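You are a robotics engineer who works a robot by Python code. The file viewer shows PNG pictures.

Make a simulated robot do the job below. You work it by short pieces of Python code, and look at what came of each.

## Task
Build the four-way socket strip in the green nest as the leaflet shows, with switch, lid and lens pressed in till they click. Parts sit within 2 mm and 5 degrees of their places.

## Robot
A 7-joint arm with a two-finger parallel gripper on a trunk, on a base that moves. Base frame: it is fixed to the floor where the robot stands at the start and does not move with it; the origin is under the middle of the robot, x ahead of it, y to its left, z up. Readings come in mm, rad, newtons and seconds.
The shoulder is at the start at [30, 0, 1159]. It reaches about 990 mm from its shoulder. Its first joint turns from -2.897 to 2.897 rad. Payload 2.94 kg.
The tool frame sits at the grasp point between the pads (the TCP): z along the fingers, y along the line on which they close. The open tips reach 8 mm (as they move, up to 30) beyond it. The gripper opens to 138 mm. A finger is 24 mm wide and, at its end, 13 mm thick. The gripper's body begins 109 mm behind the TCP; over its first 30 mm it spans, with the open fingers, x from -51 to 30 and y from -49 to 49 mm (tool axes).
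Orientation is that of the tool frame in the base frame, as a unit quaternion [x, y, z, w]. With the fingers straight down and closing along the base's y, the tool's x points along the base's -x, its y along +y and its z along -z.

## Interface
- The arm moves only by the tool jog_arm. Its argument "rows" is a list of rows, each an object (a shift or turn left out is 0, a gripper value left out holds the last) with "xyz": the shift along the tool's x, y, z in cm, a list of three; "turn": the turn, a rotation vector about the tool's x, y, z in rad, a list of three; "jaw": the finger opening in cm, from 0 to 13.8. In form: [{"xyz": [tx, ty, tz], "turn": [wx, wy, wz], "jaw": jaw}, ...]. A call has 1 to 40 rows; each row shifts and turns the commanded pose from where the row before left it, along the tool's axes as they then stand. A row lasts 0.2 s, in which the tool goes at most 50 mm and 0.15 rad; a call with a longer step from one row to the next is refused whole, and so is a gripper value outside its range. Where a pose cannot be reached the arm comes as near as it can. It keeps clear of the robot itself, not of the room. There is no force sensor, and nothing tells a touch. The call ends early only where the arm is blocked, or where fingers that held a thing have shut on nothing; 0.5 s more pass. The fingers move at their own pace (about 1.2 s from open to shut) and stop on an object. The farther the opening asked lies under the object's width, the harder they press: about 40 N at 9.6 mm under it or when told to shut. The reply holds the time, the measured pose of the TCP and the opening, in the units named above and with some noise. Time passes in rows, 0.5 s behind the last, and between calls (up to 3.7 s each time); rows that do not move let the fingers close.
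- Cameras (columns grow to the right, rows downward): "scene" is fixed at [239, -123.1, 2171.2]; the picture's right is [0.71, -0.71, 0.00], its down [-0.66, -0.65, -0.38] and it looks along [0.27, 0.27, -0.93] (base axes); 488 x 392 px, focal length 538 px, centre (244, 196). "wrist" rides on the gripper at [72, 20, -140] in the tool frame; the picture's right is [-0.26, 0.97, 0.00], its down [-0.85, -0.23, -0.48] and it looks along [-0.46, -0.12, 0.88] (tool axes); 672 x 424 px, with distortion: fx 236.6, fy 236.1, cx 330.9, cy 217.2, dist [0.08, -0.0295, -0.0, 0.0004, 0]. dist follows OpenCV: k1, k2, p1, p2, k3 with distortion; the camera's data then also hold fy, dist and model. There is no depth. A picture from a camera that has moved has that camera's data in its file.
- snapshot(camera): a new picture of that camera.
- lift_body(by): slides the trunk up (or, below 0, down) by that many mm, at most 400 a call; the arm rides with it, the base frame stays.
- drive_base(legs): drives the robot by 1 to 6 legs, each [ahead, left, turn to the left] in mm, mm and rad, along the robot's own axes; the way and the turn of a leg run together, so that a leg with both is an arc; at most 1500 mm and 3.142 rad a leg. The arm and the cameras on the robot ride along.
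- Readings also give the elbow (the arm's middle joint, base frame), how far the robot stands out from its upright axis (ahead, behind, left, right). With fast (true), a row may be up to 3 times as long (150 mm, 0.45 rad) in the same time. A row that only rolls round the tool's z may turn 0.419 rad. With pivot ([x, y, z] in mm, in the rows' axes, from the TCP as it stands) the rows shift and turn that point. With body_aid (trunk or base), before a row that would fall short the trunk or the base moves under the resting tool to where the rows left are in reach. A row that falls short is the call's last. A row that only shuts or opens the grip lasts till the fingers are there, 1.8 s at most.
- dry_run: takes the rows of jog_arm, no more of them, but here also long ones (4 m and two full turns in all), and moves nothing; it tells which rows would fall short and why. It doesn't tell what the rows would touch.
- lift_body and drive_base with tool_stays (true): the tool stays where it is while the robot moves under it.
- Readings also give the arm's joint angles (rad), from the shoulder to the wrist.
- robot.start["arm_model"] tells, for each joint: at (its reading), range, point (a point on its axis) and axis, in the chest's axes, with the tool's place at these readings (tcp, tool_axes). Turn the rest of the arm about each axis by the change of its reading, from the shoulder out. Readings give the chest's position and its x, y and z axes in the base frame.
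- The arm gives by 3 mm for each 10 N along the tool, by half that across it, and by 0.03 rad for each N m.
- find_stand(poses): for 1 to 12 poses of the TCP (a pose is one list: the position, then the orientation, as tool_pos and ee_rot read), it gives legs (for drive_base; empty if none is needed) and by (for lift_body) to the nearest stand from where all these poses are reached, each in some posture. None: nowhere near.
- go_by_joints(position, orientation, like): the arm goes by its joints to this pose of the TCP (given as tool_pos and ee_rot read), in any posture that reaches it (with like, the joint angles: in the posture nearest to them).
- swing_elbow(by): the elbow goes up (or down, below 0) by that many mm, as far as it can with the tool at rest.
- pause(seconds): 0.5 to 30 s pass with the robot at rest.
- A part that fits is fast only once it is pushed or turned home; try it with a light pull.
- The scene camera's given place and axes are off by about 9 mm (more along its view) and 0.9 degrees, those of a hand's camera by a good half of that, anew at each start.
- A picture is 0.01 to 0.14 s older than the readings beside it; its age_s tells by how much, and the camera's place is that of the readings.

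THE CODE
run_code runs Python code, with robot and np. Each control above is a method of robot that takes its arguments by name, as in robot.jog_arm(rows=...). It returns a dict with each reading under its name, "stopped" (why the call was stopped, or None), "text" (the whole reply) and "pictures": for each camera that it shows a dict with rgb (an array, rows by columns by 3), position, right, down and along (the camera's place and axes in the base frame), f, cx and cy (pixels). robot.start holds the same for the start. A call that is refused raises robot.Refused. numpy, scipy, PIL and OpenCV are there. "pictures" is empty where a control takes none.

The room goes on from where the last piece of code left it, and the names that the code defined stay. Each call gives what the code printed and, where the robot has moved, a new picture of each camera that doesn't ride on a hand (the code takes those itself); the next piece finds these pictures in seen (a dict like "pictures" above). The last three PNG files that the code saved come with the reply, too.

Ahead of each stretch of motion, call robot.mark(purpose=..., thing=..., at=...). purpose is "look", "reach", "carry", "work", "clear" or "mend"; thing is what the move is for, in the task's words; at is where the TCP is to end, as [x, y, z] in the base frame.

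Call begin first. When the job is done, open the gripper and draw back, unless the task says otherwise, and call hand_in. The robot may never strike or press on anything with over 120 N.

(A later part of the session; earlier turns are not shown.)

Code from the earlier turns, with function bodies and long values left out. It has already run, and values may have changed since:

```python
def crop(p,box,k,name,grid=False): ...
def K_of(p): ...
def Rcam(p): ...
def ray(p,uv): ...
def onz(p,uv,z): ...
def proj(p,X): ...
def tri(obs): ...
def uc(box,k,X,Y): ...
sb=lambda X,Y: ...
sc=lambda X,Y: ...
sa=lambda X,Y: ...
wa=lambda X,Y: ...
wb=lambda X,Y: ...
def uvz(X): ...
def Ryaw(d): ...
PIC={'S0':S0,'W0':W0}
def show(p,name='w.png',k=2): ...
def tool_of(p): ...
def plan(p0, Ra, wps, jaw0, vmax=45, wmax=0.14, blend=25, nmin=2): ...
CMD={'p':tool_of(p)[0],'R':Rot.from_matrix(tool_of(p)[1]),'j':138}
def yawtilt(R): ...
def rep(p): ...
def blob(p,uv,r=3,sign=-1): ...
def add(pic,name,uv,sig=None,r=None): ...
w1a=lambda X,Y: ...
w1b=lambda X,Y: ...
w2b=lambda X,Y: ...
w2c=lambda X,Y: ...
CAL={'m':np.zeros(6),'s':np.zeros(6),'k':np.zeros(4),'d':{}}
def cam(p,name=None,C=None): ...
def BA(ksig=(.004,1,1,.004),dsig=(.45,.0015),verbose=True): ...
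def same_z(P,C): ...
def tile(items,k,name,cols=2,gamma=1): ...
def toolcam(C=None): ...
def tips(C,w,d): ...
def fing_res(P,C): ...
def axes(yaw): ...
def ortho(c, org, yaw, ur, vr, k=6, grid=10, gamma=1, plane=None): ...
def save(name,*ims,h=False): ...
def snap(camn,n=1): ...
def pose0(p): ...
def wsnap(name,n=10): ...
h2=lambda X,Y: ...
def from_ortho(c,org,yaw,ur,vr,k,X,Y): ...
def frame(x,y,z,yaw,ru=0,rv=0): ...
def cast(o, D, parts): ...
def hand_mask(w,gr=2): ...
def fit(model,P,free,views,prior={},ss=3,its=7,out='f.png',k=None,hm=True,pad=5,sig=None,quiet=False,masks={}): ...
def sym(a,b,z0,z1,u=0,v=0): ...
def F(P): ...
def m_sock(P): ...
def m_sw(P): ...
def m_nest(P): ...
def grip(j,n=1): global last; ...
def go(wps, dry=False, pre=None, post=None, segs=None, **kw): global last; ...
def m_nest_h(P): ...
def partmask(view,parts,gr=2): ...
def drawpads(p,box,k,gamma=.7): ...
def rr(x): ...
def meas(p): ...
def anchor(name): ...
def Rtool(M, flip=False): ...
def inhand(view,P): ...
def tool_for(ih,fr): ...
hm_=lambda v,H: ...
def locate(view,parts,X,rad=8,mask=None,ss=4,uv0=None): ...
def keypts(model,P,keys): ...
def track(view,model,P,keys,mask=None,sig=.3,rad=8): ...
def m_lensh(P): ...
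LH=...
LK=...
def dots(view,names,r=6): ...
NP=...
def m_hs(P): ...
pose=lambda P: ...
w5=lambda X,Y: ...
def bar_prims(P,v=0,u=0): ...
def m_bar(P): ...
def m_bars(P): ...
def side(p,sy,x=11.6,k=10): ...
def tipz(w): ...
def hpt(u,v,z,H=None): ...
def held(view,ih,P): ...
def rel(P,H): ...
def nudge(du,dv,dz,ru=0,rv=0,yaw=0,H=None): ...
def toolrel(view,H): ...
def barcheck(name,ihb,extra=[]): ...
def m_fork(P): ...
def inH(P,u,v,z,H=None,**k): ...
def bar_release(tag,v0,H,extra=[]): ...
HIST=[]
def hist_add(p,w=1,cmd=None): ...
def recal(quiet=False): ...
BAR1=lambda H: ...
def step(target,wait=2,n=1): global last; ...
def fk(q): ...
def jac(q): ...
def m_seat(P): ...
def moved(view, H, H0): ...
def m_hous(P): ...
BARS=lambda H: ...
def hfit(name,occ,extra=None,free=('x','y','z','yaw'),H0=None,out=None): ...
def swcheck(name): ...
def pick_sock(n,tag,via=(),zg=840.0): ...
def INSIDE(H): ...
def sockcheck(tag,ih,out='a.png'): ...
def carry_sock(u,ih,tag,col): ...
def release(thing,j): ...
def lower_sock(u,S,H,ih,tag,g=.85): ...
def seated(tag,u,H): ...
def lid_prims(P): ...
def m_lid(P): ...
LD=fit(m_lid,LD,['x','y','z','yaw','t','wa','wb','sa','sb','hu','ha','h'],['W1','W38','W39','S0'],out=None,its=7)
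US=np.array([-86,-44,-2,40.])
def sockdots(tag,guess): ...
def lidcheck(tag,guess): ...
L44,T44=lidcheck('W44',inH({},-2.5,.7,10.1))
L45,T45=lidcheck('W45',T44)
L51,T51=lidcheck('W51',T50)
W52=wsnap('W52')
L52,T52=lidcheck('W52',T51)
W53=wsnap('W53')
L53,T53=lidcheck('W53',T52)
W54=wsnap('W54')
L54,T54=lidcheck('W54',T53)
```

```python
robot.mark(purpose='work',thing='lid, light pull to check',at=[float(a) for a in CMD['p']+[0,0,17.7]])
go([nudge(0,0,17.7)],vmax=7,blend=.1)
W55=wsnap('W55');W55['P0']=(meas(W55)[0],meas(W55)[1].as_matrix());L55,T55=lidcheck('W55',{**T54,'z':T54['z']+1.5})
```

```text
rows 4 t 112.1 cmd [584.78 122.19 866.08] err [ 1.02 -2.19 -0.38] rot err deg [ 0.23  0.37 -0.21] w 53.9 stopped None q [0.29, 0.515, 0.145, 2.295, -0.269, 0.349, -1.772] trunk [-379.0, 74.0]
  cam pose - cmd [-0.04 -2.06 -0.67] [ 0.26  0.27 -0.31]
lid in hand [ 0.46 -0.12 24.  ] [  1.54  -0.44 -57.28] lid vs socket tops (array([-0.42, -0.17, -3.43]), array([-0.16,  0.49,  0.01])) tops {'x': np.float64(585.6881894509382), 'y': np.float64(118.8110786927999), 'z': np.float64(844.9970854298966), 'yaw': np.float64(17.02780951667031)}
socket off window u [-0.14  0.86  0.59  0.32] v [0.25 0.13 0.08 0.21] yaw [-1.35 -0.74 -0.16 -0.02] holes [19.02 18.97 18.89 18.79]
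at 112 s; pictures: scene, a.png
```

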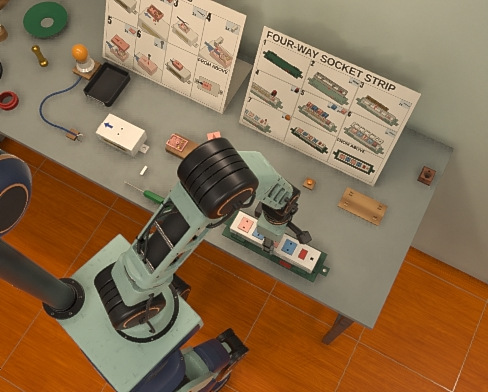

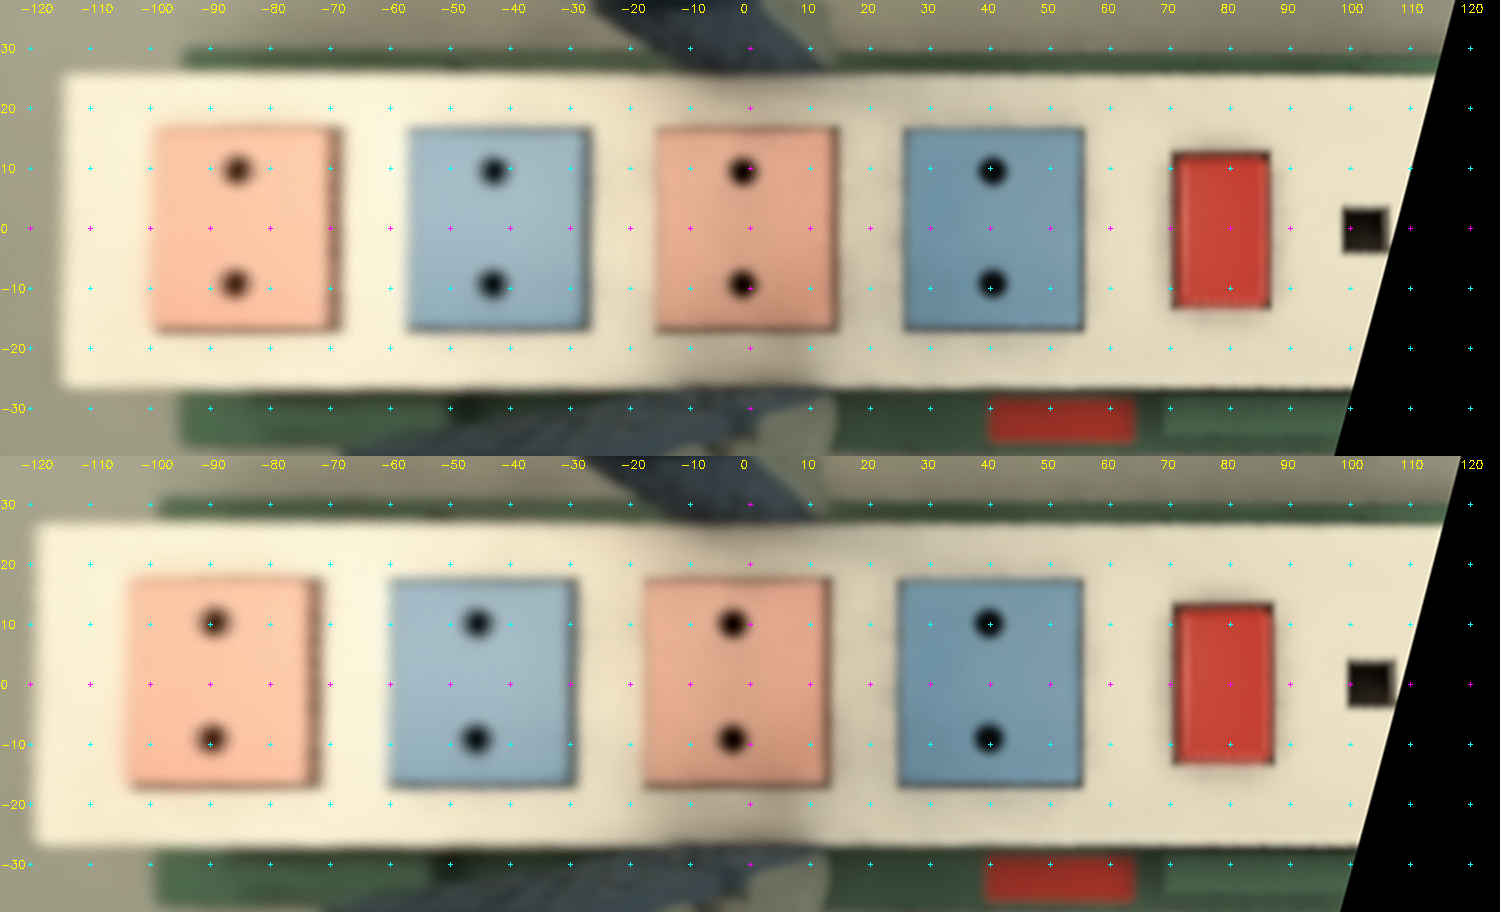

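```python
for v,Lq in(('W44',L44),('W45',L45),('W55',L55)):
    mk=partmask(v,[(F(Lq),[sym(236,54,-30,3)])],3)
    Q=fit(m_lensh,LH,['x','y'],[v],out=None,its=8)
    Nq=fit(m_nest,{**NP,'x':584.5,'y':120.5},['x','y','yaw'],[v],out=None,masks={v:mk})
    print(v,track(v,m_lensh,Q,LK),'lid in nest',rel(Lq,Nq))
BA(dsig=(.6,.002),verbose=False);print([CAL['d'].get(v) for v in('W44','W45','W55')])
a,r_=rel(L55,Nq)
robot.mark(purpose='clear',thing='lid',at=[float(x) for x in CMD['p']+[0,0,-3.8]])
go([nudge(float(np.clip(-a[0],-.8,.8)),float(np.clip(-a[1],-.6,.6)),-3.8,0,-.2,0)],vmax=3,post=66)
```

```text
rms 2.322 last 0.01 x=777.34(0.06) y=173.28(0.06)
rms 1.364 last 0.05 x=583.11(0.07) y=121.26(0.09) yaw=17.16(0.04)
W44 {'lh00': array([0. , 0.1]), 'lh01': array([-0.1,  0.4]), 'lh10': array([-0.2, -0.1])} lid in nest (array([ 3.91, -0.86, 42.85]), array([ 0.26, -0.17, -0.79]))
rms 2.368 last 0.02 x=776.00(0.06) y=173.16(0.06)
rms 1.283 last 0.03 x=583.27(0.06) y=121.37(0.06) yaw=17.15(0.04)
W45 {'lh00': array([0. , 0.1]), 'lh01': array([0.1, 0.4]), 'lh10': array([-0.1, -0.2])} lid in nest (array([ 0.25,  0.  , 39.36]), array([ 0.54,  0.08, -0.16]))
rms 2.253 last 0.01 x=776.93(0.05) y=172.12(0.06)
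rms 1.490 last 0.04 x=584.30(0.05) y=120.29(0.06) yaw=16.63(0.03)
W55 {'lh00': array([0. , 0.1]), 'lh01': array([-0.1,  0.3]), 'lh10': array([-0.1, -0. ])} lid in nest (array([ 1.4 ,  0.74, 34.76]), array([-0.16,  0.49,  0.41]))
chi2 120.47897108207175 dof 359
mount [-3.96 -2.75  6.58] [-0.45  0.18  0.41] sd [0.36 0.25 0.29] [0.08 0.06 0.05]
scene [-0.59 -4.03 -7.17] [-0.02 -0.33 -0.18] k [-0.03 -0.02 -0.14  0.11] [0.2  0.28 0.38 0.34]
{}
[array([-0.13, -0.51, -0.46, -0.  ,  0.  , -0.  ]), array([ 0.49, -0.68, -0.01, -0.  , -0.  , -0.  ]), array([-0.16,  0.05, -0.11, -0.  ,  0.  ,  0.  ])]
rows 4 t 113.2 cmd [583.97 122.79 862.28] err [ 0.43 -1.49  1.22] rot err deg [ 0.08 -0.04 -0.3 ] w 66.0 stopped None q [0.267, 0.518, 0.127, 2.304, -0.281, 0.328, -1.751] trunk [-379.0, 74.0]
at 113 s; pictures: scene
```

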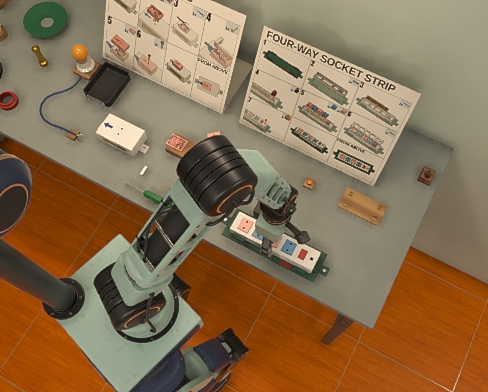

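```python
W56=wsnap('W56');W56['P0']=(meas(W56)[0],meas(W56)[1].as_matrix())
for h in HIST:h[4]*=.4
for n in('W44','W45','W55','W56'):hist_add(PIC[n])
recal()
LH=fit(m_lensh,LH,['x','y','z','yaw','h','r','h1','du','dv'],['W6','W11','W24','W30','W36','W45'],out=None)
lp=F(LH)[0]+F(LH)[1]@[LH['du'],LH['dv'],0];p=CMD['p'];Rf=Ryaw(106.8)
robot.mark(purpose='reach',thing='lens',at=[float(lp[0]),float(lp[1]),840.])
go([(p+[0,0,24],None),([lp[0]-4,lp[1],878],Rf,28)],vmax=40,blend=10,segs=[([([lp[0],lp[1]+.8,853],None)],dict(vmax=16))])
W57=wsnap('W57');show(W57);hist_add(W57)
Q57=fit(m_lensh,LH,['x','y','du','dv'],['W57'],out='a.png');print(inhand('W57',Q57)[0])
```

```text
cam pose - cmd [ 0.98 -1.9   0.14] [-0.01 -0.12 -0.31]
recal [ 0.29 -1.02 -0.17] [ 0.    0.02 -0.05]
rms 2.452 last 0.02 x=776.51(0.04) y=171.48(0.02) z=798.90(0.06) yaw=16.40(0.10) h=9.45(0.05) r=6.70(0.02) h1=17.64(0.08) du=0.05(0.04) dv=0.03(0.05)
rows 10 t 115.6 cmd [776.56 172.25 853.  ] err [ 1.44 -1.05  0.3 ] rot err deg [-0.18  0.14  0.19] w 28.4 stopped None q [0.148, 0.853, 0.18, 1.606, -0.209, 0.702, -1.728] trunk [-379.0, 74.0]
  cam pose - cmd [ 1.73 -0.95  0.6 ] [-0.    0.19  0.06]
rms 2.363 last 0.03 x=777.46(0.18) y=171.74(0.10) du=0.03(0.18) dv=0.27(0.24)
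[-0.22 -0.01 54.41]
at 116 s; pictures: scene, w.png, a.png
```

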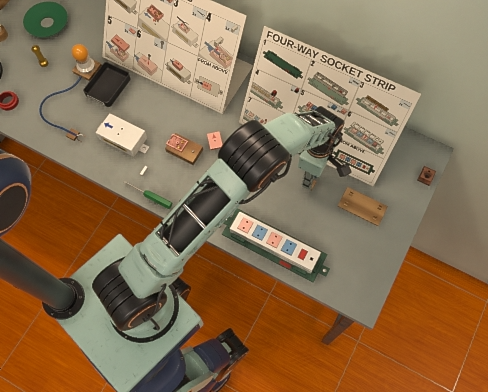

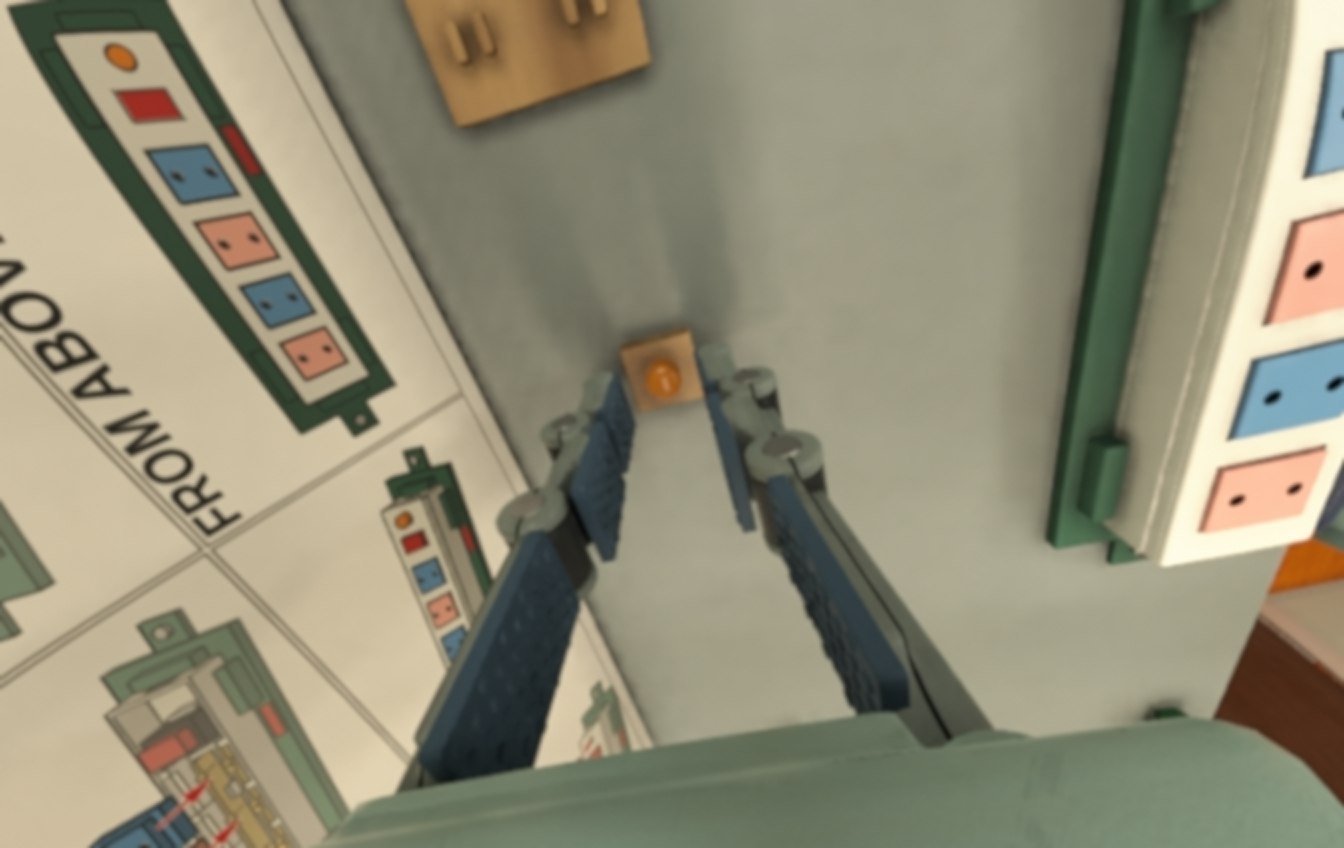

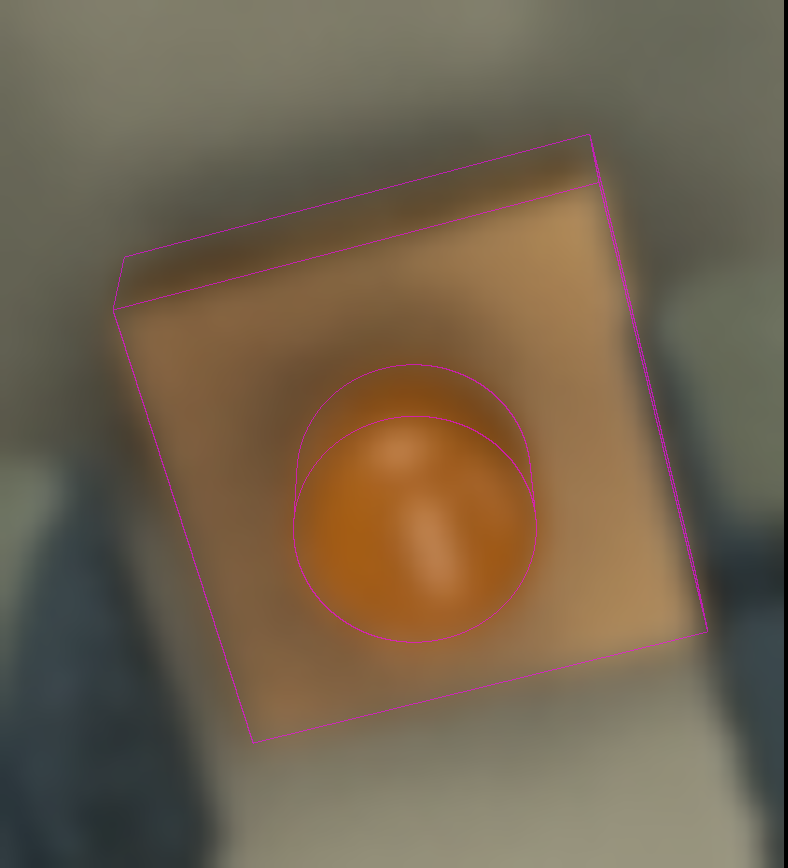

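```python
go([(CMD['p']+[0,0,-13.2],None)],vmax=9,post=0)
W58=wsnap('W58');hist_add(W58)
Q58=fit(m_lensh,Q57,['x','y','du','dv'],['W58'],out='a.png');print(inhand('W58',Q58)[0])
t,R=cam('W58')['T'];a,M=F(Q58);lens_ih=R.T@(a+M@[Q58['du'],Q58['dv'],Q58['h1']]-t);print('lens top in hand',lens_ih)
crop(W58,(290,160,380,240),10,'b.png')
```

```text
rows 4 t 117.2 cmd [776.56 172.25 839.8 ] err [-0.36  0.25  0.4 ] rot err deg [-0.09  0.07  0.03] w 13.7 stopped None q [0.145, 0.876, 0.175, 1.609, -0.216, 0.674, -1.723] trunk [-379.0, 74.0]
  cam pose - cmd [-0.45 -0.66  0.79] [-0.01 -0.13  0.12]
rms 2.673 last 0.12 x=778.06(0.32) y=169.60(0.24) du=-2.11(0.34) dv=1.41(0.53)
[ 2.89 -0.96 41.3 ]
lens top in hand [ 0.8  -2.39 23.66]
at 117 s; pictures: scene, a.png, b.png
```

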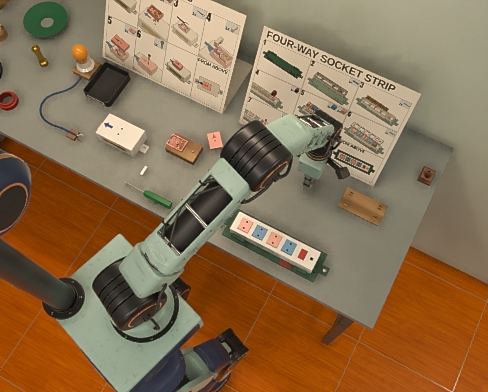

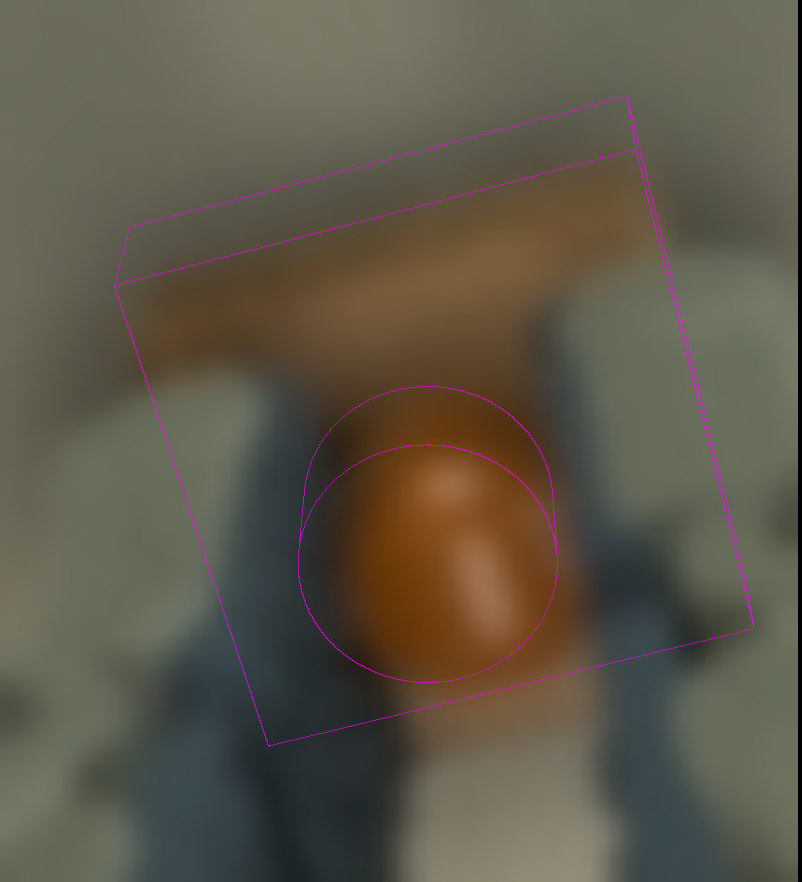

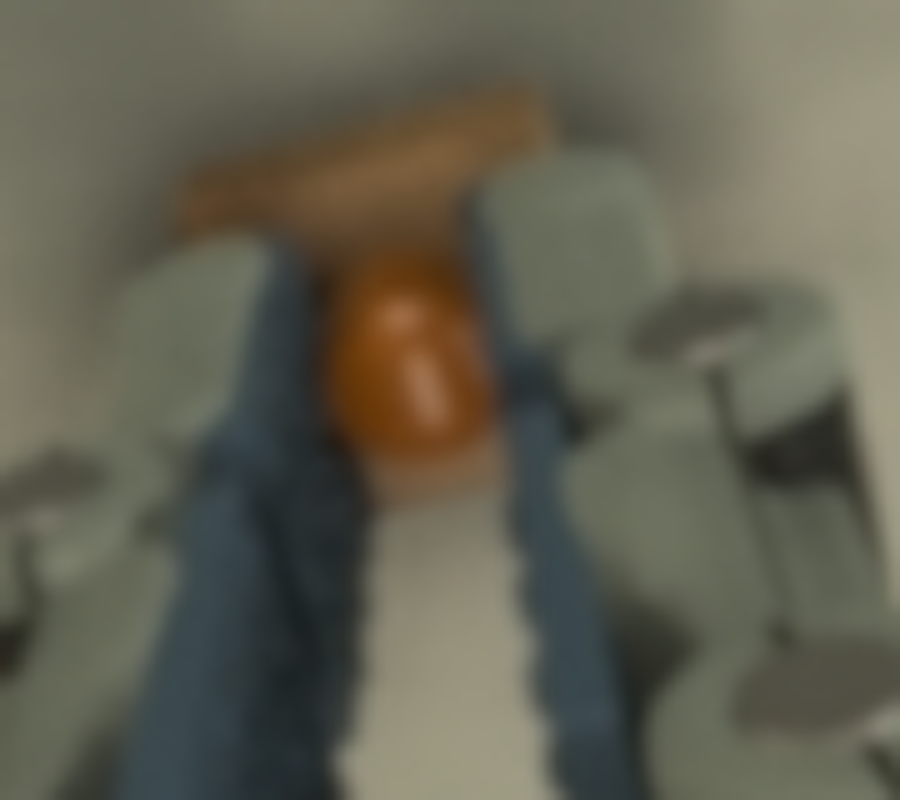

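```python
LD.update(t=4,h=7,ru=0,rv=0)
def m_top(P):
    B=lid_prims(P)
    for u in US: B+=[sym(29.9,33.9,-4,3,u=u),(u,9.5,2.4,3,3.05),(u,-9.5,2.4,3,3.05)]
    return [(F(P),B+[sym(15.8,25.6,-4,4,u=79)])]
L56=fit(m_top,{**LD,'x':584.6,'y':120,'z':837.5,'yaw':17},['x','y','z','yaw'],['W56'],out=None)
recal()
pt=hpt(104,0,44,L56);p=CMD['p'];print(pt)
robot.mark(purpose='carry',thing='lens into the hole in the lid',at=[float(a) for a in pt-[0,0,12]])
go([(p+[0,0,56],None),(pt+[0,0,16],None)],vmax=36,blend=16,segs=[([(pt,None)],dict(vmax=10))])
W59=wsnap('W59');show(W59);hist_add(W59)
def m_lens(P): return [(F(P),[(0,0,6.9,-8.2,0),(0,0,3.5,-8.2-P['sl'],-8.2)])]
lens_ih=(np.array([-.1,-.3,23.6]),np.diag([1.,-1,-1]))
E59=held('W59',lens_ih,{'sl':7})
L59=fit(m_top,L56,['x','y','z','yaw'],['W59'],out=None,masks={'W59':partmask('W59',m_lens(E59),3)});print(rel(E59,L59))
fit(lambda P:m_lens(P)+m_top(L59),E59,[],['W59'],out='a.png',masks={'W59':~partmask('W59',m_lens(E59),25)},hm=False)
```

```text
rms 2.664 last 0.03 x=585.54(0.01) y=118.92(0.01) z=838.71(0.02) yaw=17.05(0.01)
recal [ 0.05 -0.19  0.15] [-0.02 -0.   -0.  ]
[616.03  19.49 882.71]
rows 12 t 120.1 cmd [616.03  19.49 882.71] err [-0.93 -1.49  0.69] rot err deg [-0.17  0.14  0.04] w 13.7 stopped None q [0.56, 0.557, 0.176, 2.105, -0.199, 0.496, -2.094] trunk [-379.0, 74.0]
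  cam pose - cmd [-2.46 -0.96  0.56] [-0.01  0.1   0.02]
rms 4.476 last 0.16 x=585.77(0.06) y=117.07(0.11) z=841.50(0.20) yaw=17.03(0.05)
(array([102.54,  -0.7 ,  18.02]), array([-0.1 , -0.05, -0.21]))
at 120 s; pictures: scene, w.png, a.png
```

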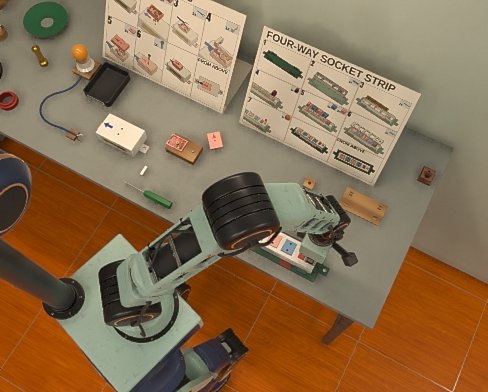

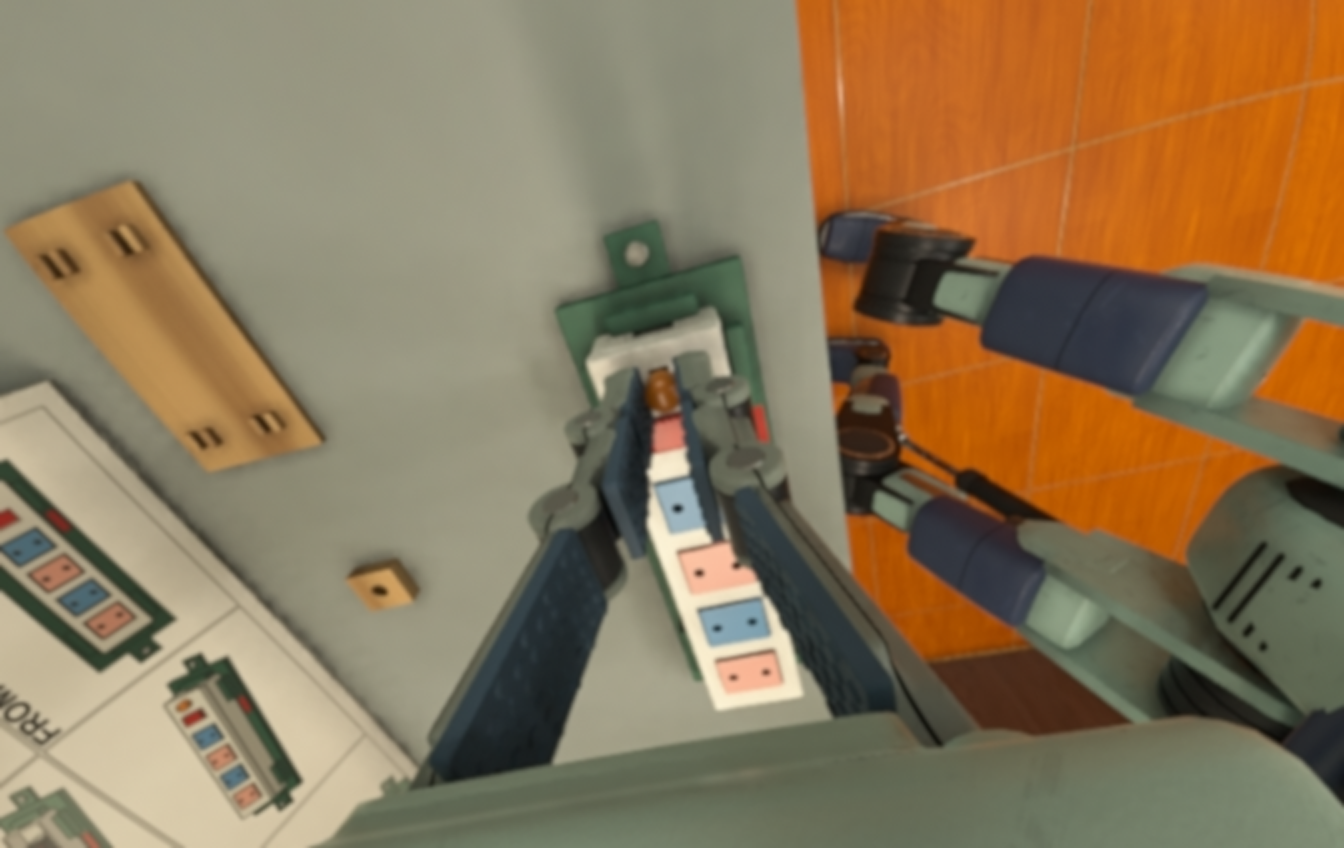

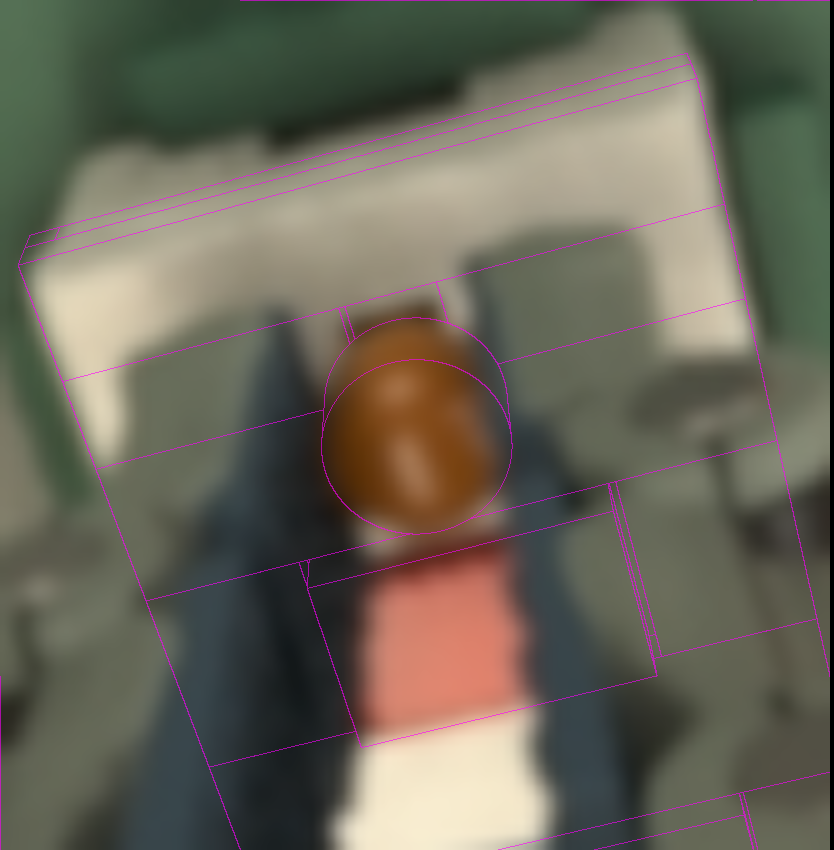

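```python
N59=fit(m_nest,{**NP,'x':584,'y':119.5},['x','y','z','yaw'],['W59'],out=None,masks={'W59':partmask('W59',[(F(L56),[sym(236,54,-31,3)])],3)})
def m_full(P): return [(F(P),m_top(P)[0][1]+[sym(236,53.8,-30.5,-7)])]
L59=fit(lambda P:m_full(P)+m_nest(N59),{**L56,'x':585,'y':119,'z':838},['x','y','z','yaw','rv'],['W59'],out=None,masks={'W59':partmask('W59',m_lens(E59),3)&~partmask('W59',m_full(L56),5)},its=9,prior={'rv':.2});print(rel(E59,L59),rel(L59,N59))
fit(lambda P:m_lens(P)+m_full(L59),E59,[],['W59'],out='a.png',masks={'W59':~partmask('W59',m_lens(E59),28)},hm=False)
c=cam('W59');tc=toolcam()
save('b.png',ortho(c,hpt(104,0,0,L59),L59['yaw'],(-22,22),(-32,32),14,5,gamma=.7),ortho({**tc,'f32':W59['f32']},[0,0,24.5],0,(-22,22),(-32,32),14,5,gamma=.7,plane=(np.array([1.,0,0]),np.array([0,-1.,0]))),h=True)
```

```text
rms 1.806 last 0.03 x=585.19(0.09) y=118.89(0.05) z=808.11(0.18) yaw=16.46(0.04)
rms 3.387 last 0.04 x=585.81(0.05) y=118.06(0.09) z=840.33(0.16) yaw=16.76(0.04) rv=-0.15(0.10)
(array([103.52,  -0.53,  18.91]), array([-0.1 ,  0.1 ,  0.06])) (array([ 0.98,  0.36, 32.22]), array([ 0.  , -0.15,  0.29]))
at 120 s; pictures: a.png, b.png
```

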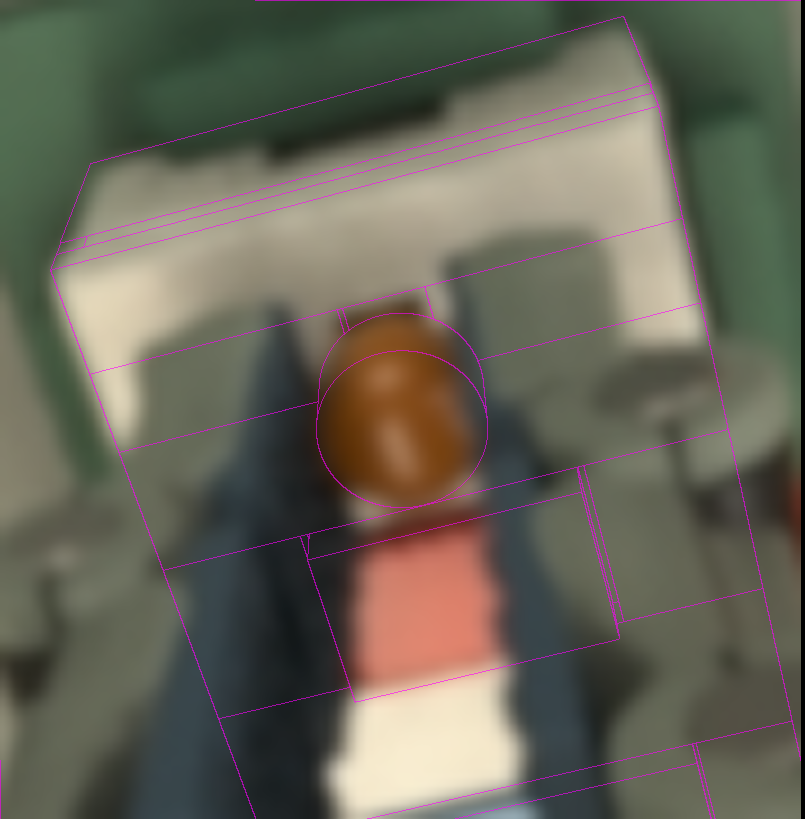

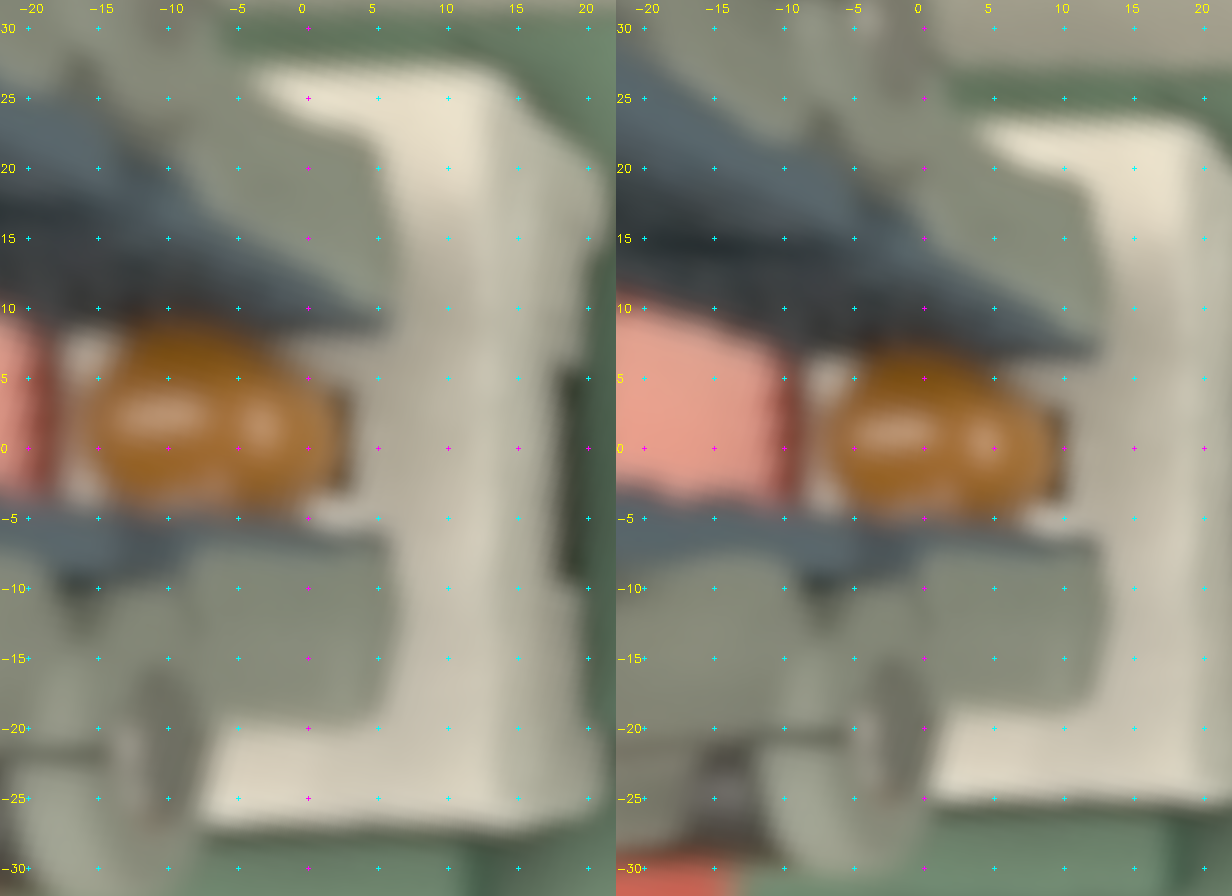

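```python
lens_ih=(np.array([-.3,-.55,23.6]),np.diag([1.,-1,-1]))
def lenscheck(tag,L0):
    w=wsnap(tag);w['P0']=(meas(w)[0],meas(w)[1].as_matrix())
    E=held(tag,lens_ih,{'sl':7})
    Lq=fit(lambda P:m_full(P)+m_nest(N59),L0,['x','y','z','yaw'],[tag],out=None,masks={tag:partmask(tag,m_lens(E),3)&~partmask(tag,m_full(L0),5)},its=6);print('lens top in lid',rel(E,Lq),'tool z',w['P0'][0][2])
    save('b.png',ortho(cam(tag),hpt(104,0,0,Lq),Lq['yaw'],(-22,22),(-32,32),14,5,gamma=.7),ortho({**toolcam(),'f32':w['f32']},[0,0,24.5],0,(-22,22),(-32,32),14,5,gamma=.7,plane=(np.array([1.,0,0]),np.array([0,-1.,0]))),h=True);return Lq
go([nudge(-.6,.8,-2.5),nudge(-.6,.8,-9.5)],vmax=3,blend=.5)
L60=lenscheck('W60',L59)
```

```text
rows 5 t 121.4 cmd [616.63  20.3  873.21] err [ 0.97 -0.7  -0.11] rot err deg [-0.17  0.14  0.04] w 13.7 stopped None q [0.55, 0.583, 0.169, 2.101, -0.206, 0.473, -2.082] trunk [-379.0, 74.0]
  cam pose - cmd [-1.1  -0.05  0.06] [-0.09  0.01  0.07]
rms 3.728 last 0.01 x=585.95(0.05) y=118.10(0.10) z=839.85(0.17) yaw=16.78(0.04)
lens top in lid (array([102.61,   1.48,   9.45]), array([-0.11,  0.04,  0.08])) tool z 873.1818298112846
at 121 s; pictures: scene, b.png
```

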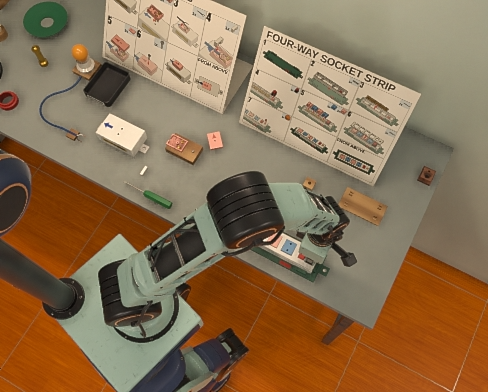

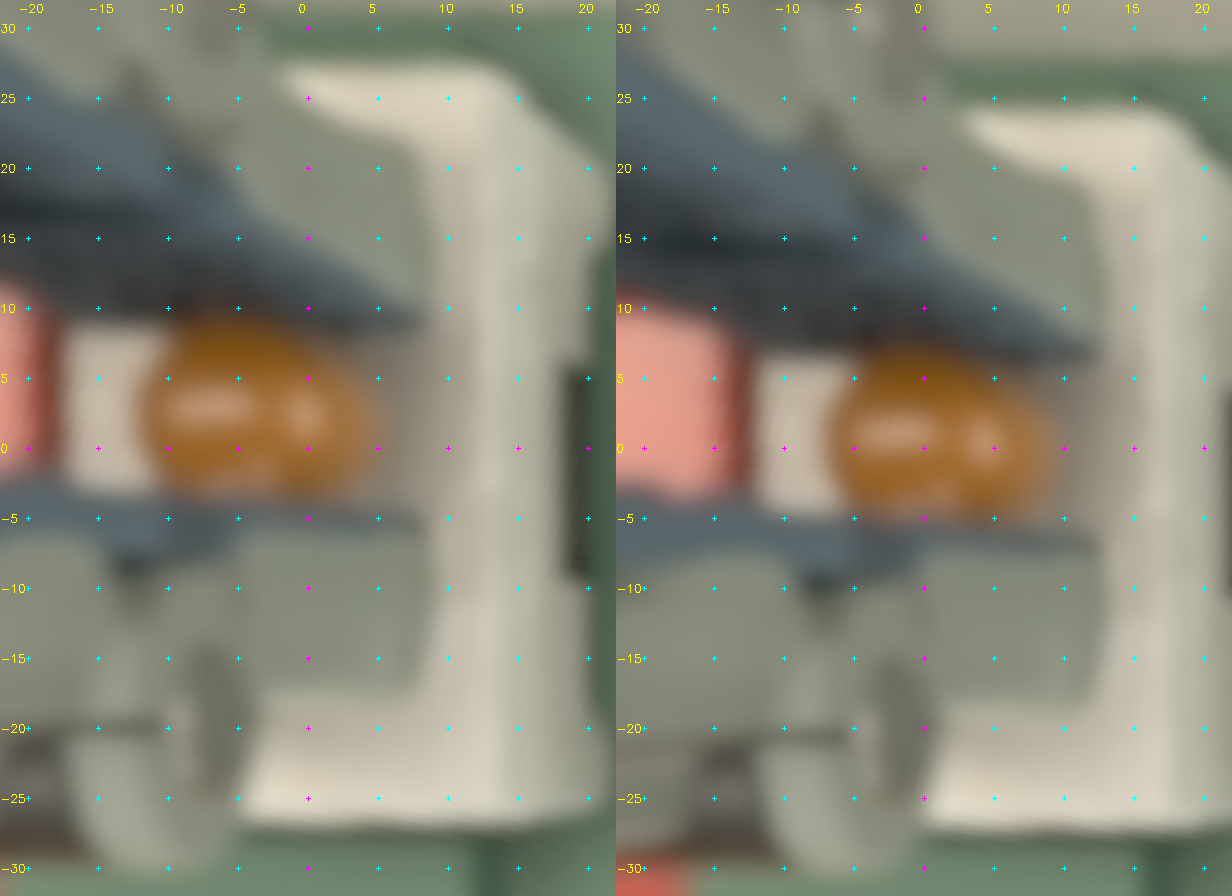

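```python
robot.mark(purpose='work',thing='lens, pressed in till it clicks',at=[616.,20.,870.])
go([nudge(0,-.7,-1.2),nudge(0,-.7,-10.5)],vmax=2.5,blend=.3)
L61=lenscheck('W61',L60)
```

```text
rows 6 t 122.7 cmd [615.96  20.1  862.71] err [-1.26 -1.7   5.69] rot err deg [-0.14 -0.02  0.04] w 13.7 stopped None q [0.543, 0.593, 0.164, 2.101, -0.215, 0.461, -2.073] trunk [-379.0, 74.0]
  cam pose - cmd [-1.32 -0.73  6.45] [-0.33 -0.04  0.08]
rms 3.745 last 0.02 x=584.66(0.05) y=117.94(0.10) z=838.06(0.15) yaw=16.76(0.04)
lens top in lid (array([103.32,   0.71,   6.84]), array([-0.04, -0.1 ,  0.1 ])) tool z 868.7772741899448
at 123 s; pictures: scene, b.png
```

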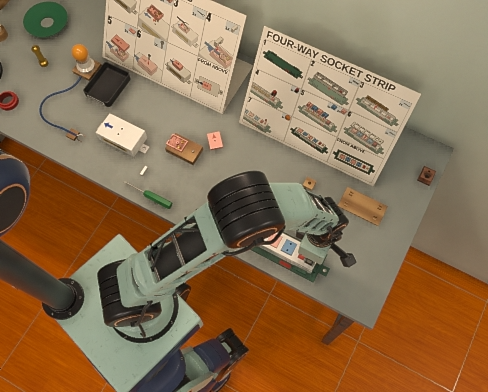

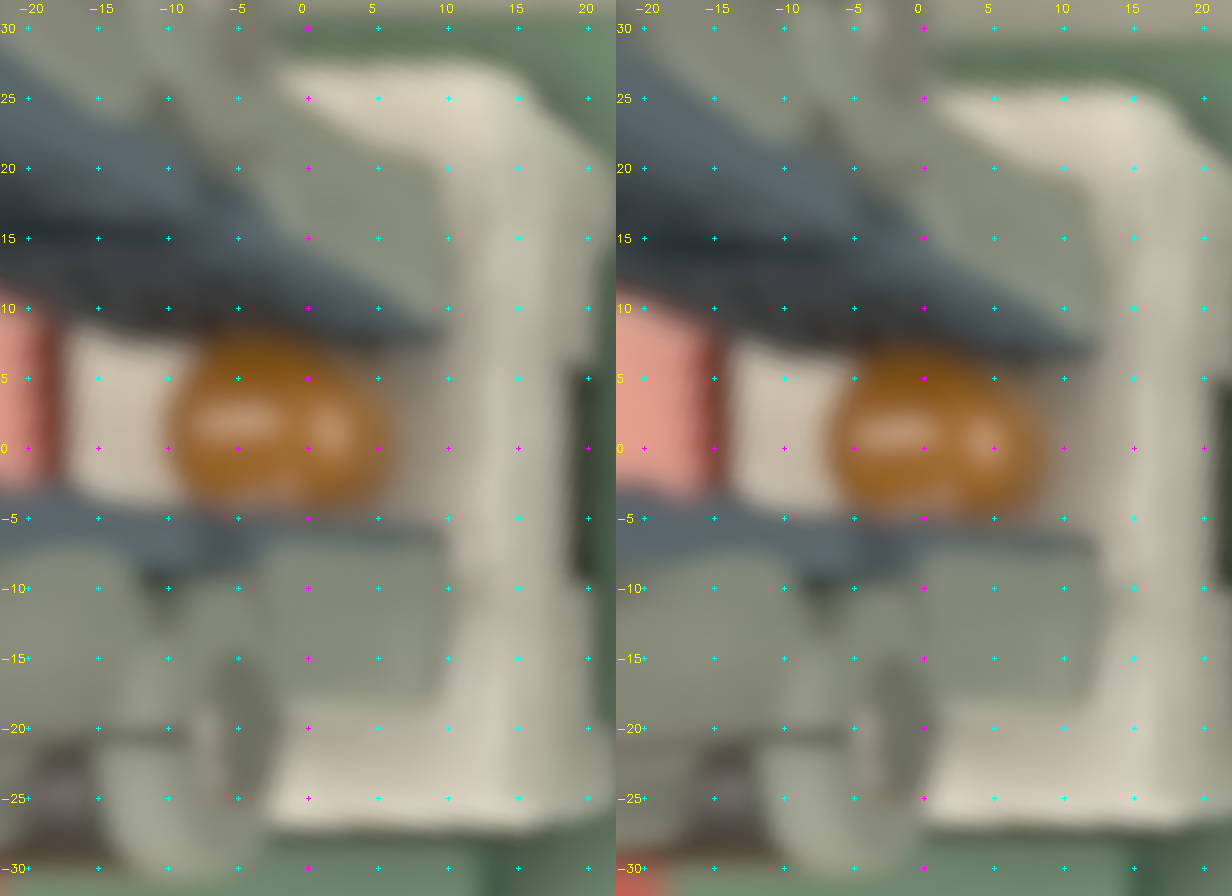

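```python
robot.mark(purpose='work',thing='lens, light pull to check',at=[float(a) for a in CMD['p']+[0,0,9.5]])
go([nudge(0,0,9.5)],vmax=5)
L62=lenscheck('W62',{**L61,'z':L61['z']+1})
save('a.png',*[ortho({**toolcam(),'f32':PIC[n]['f32']},[0,0,31.8],0,(-50,50),(-45,45),5,10,gamma=.7,plane=(np.array([1.,0,0]),np.array([0,-1.,0]))) for n in('W60','W61','W62')],h=True)
```

```text
rows 4 t 123.8 cmd [615.96  20.1  872.21] err [-0.56  1.   -0.51] rot err deg [-0.01  0.16  0.2 ] w 13.7 stopped None q [0.546, 0.585, 0.168, 2.103, -0.211, 0.471, -2.075] trunk [-379.0, 74.0]
  cam pose - cmd [ 0.    0.56 -0.14] [-0.09  0.12  0.07]
rms 4.319 last 0.21 x=585.77(0.06) y=117.08(0.15) z=842.37(0.24) yaw=17.05(0.05)
lens top in lid (array([100.47,   0.88,   5.64]), array([-0.15,  0.13, -0.12])) tool z 871.885089460992
at 124 s; pictures: scene, b.png, a.png
```

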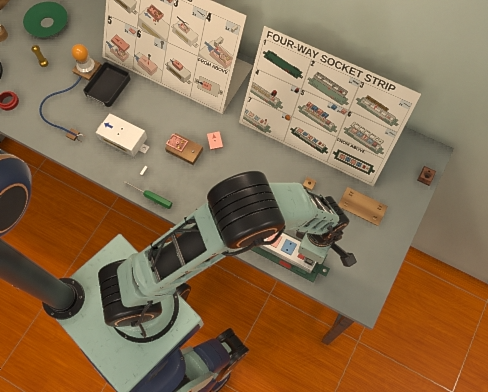

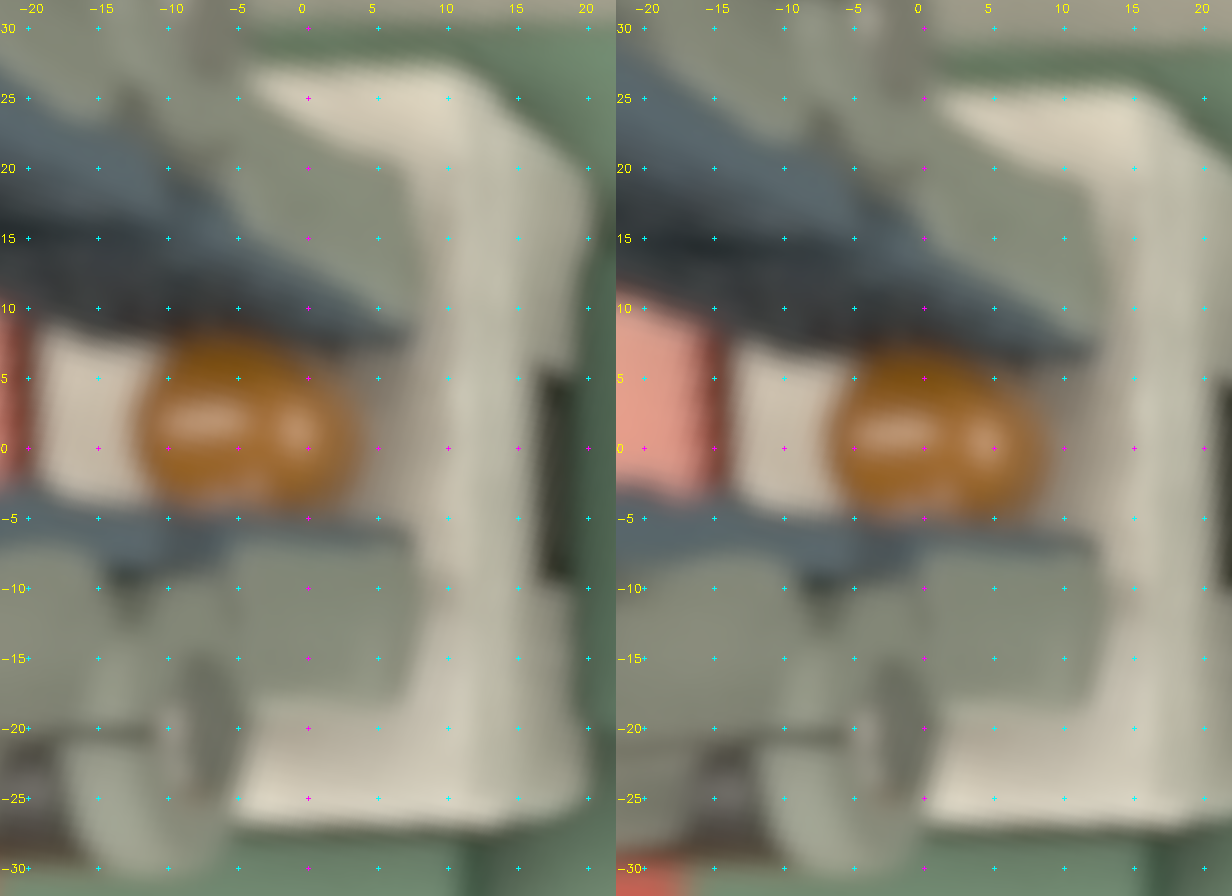

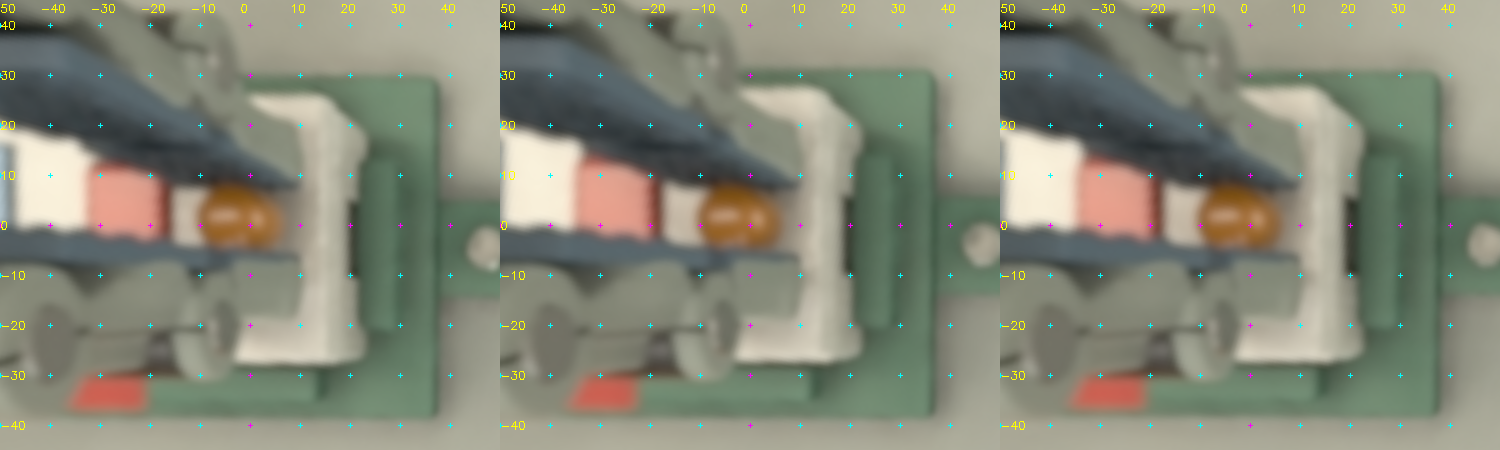

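```python
robot.mark(purpose='clear',thing='finished socket strip',at=[600.,35.,975.])
go([nudge(.4,-.3,-3.6)],vmax=3,post=34)
p=CMD['p']
go([(p+[0,0,30],None),([600,35,975],None)],vmax=36,blend=10)
W63=wsnap('W63');show(W63);S3=snap('scene',8);PIC['S3']=S3
L0={**L61,'z':837.5,'rv':0}
N63=fit(m_nest,{**NP,'x':584,'y':119},['x','y','z','yaw'],['W63'],out=None,masks={'W63':partmask('W63',[(F(L0),[sym(236,54,-31,3)])],2)})
def m_done(P): return [(F(P),m_full(P)[0][1]+[(P['lu'],P['lv'],6.9,0,P['lh'])])]
L63=fit(lambda P:m_done(P)+m_nest(N63),{**L0,'lu':104,'lv':0,'lh':8.2},['x','y','z','yaw','rv','lu','lv'],['W63'],out='a.png',prior={'rv':.5});print(rel(L63,N63))
save('b.png',ortho(cam('W63'),F(L63)[0],L63['yaw'],(-150,150),(-45,45),5),ortho(cam('S3'),F(L63)[0],L63['yaw'],(-150,150),(-45,45),5))
```

```text
rows 4 t 125.1 cmd [615.78  19.63 868.61] err [-1.18 -0.63  1.29] rot err deg [-0.07  0.07  0.29] w 33.9 stopped None q [0.548, 0.59, 0.169, 2.103, -0.211, 0.466, -2.079] trunk [-379.0, 74.0]
rows 5 t 127.0 cmd [600.  35. 975.] err [-2.9 -0.2  0.1] rot err deg [-0.07  0.07  0.29] w 33.9 stopped None q [0.616, 0.309, 0.257, 2.145, -0.122, 0.702, -2.136] trunk [-379.0, 74.0]
  cam pose - cmd [-1.76 -1.85  0.11] [-0.13  0.03  0.18]
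rms 2.265 last 0.05 x=585.52(0.08) y=119.10(0.06) z=808.75(0.23) yaw=16.61(0.04)
rms 2.238 last 0.03 x=586.46(0.02) y=118.92(0.03) z=839.62(0.05) yaw=16.96(0.01) rv=-0.67(0.02) lu=104.03(0.10) lv=-0.34(0.09)
(array([ 0.44,  0.85, 30.88]), array([ 0.  , -0.67,  0.35]))
at 127 s; pictures: scene, w.png, a.png, b.png
```

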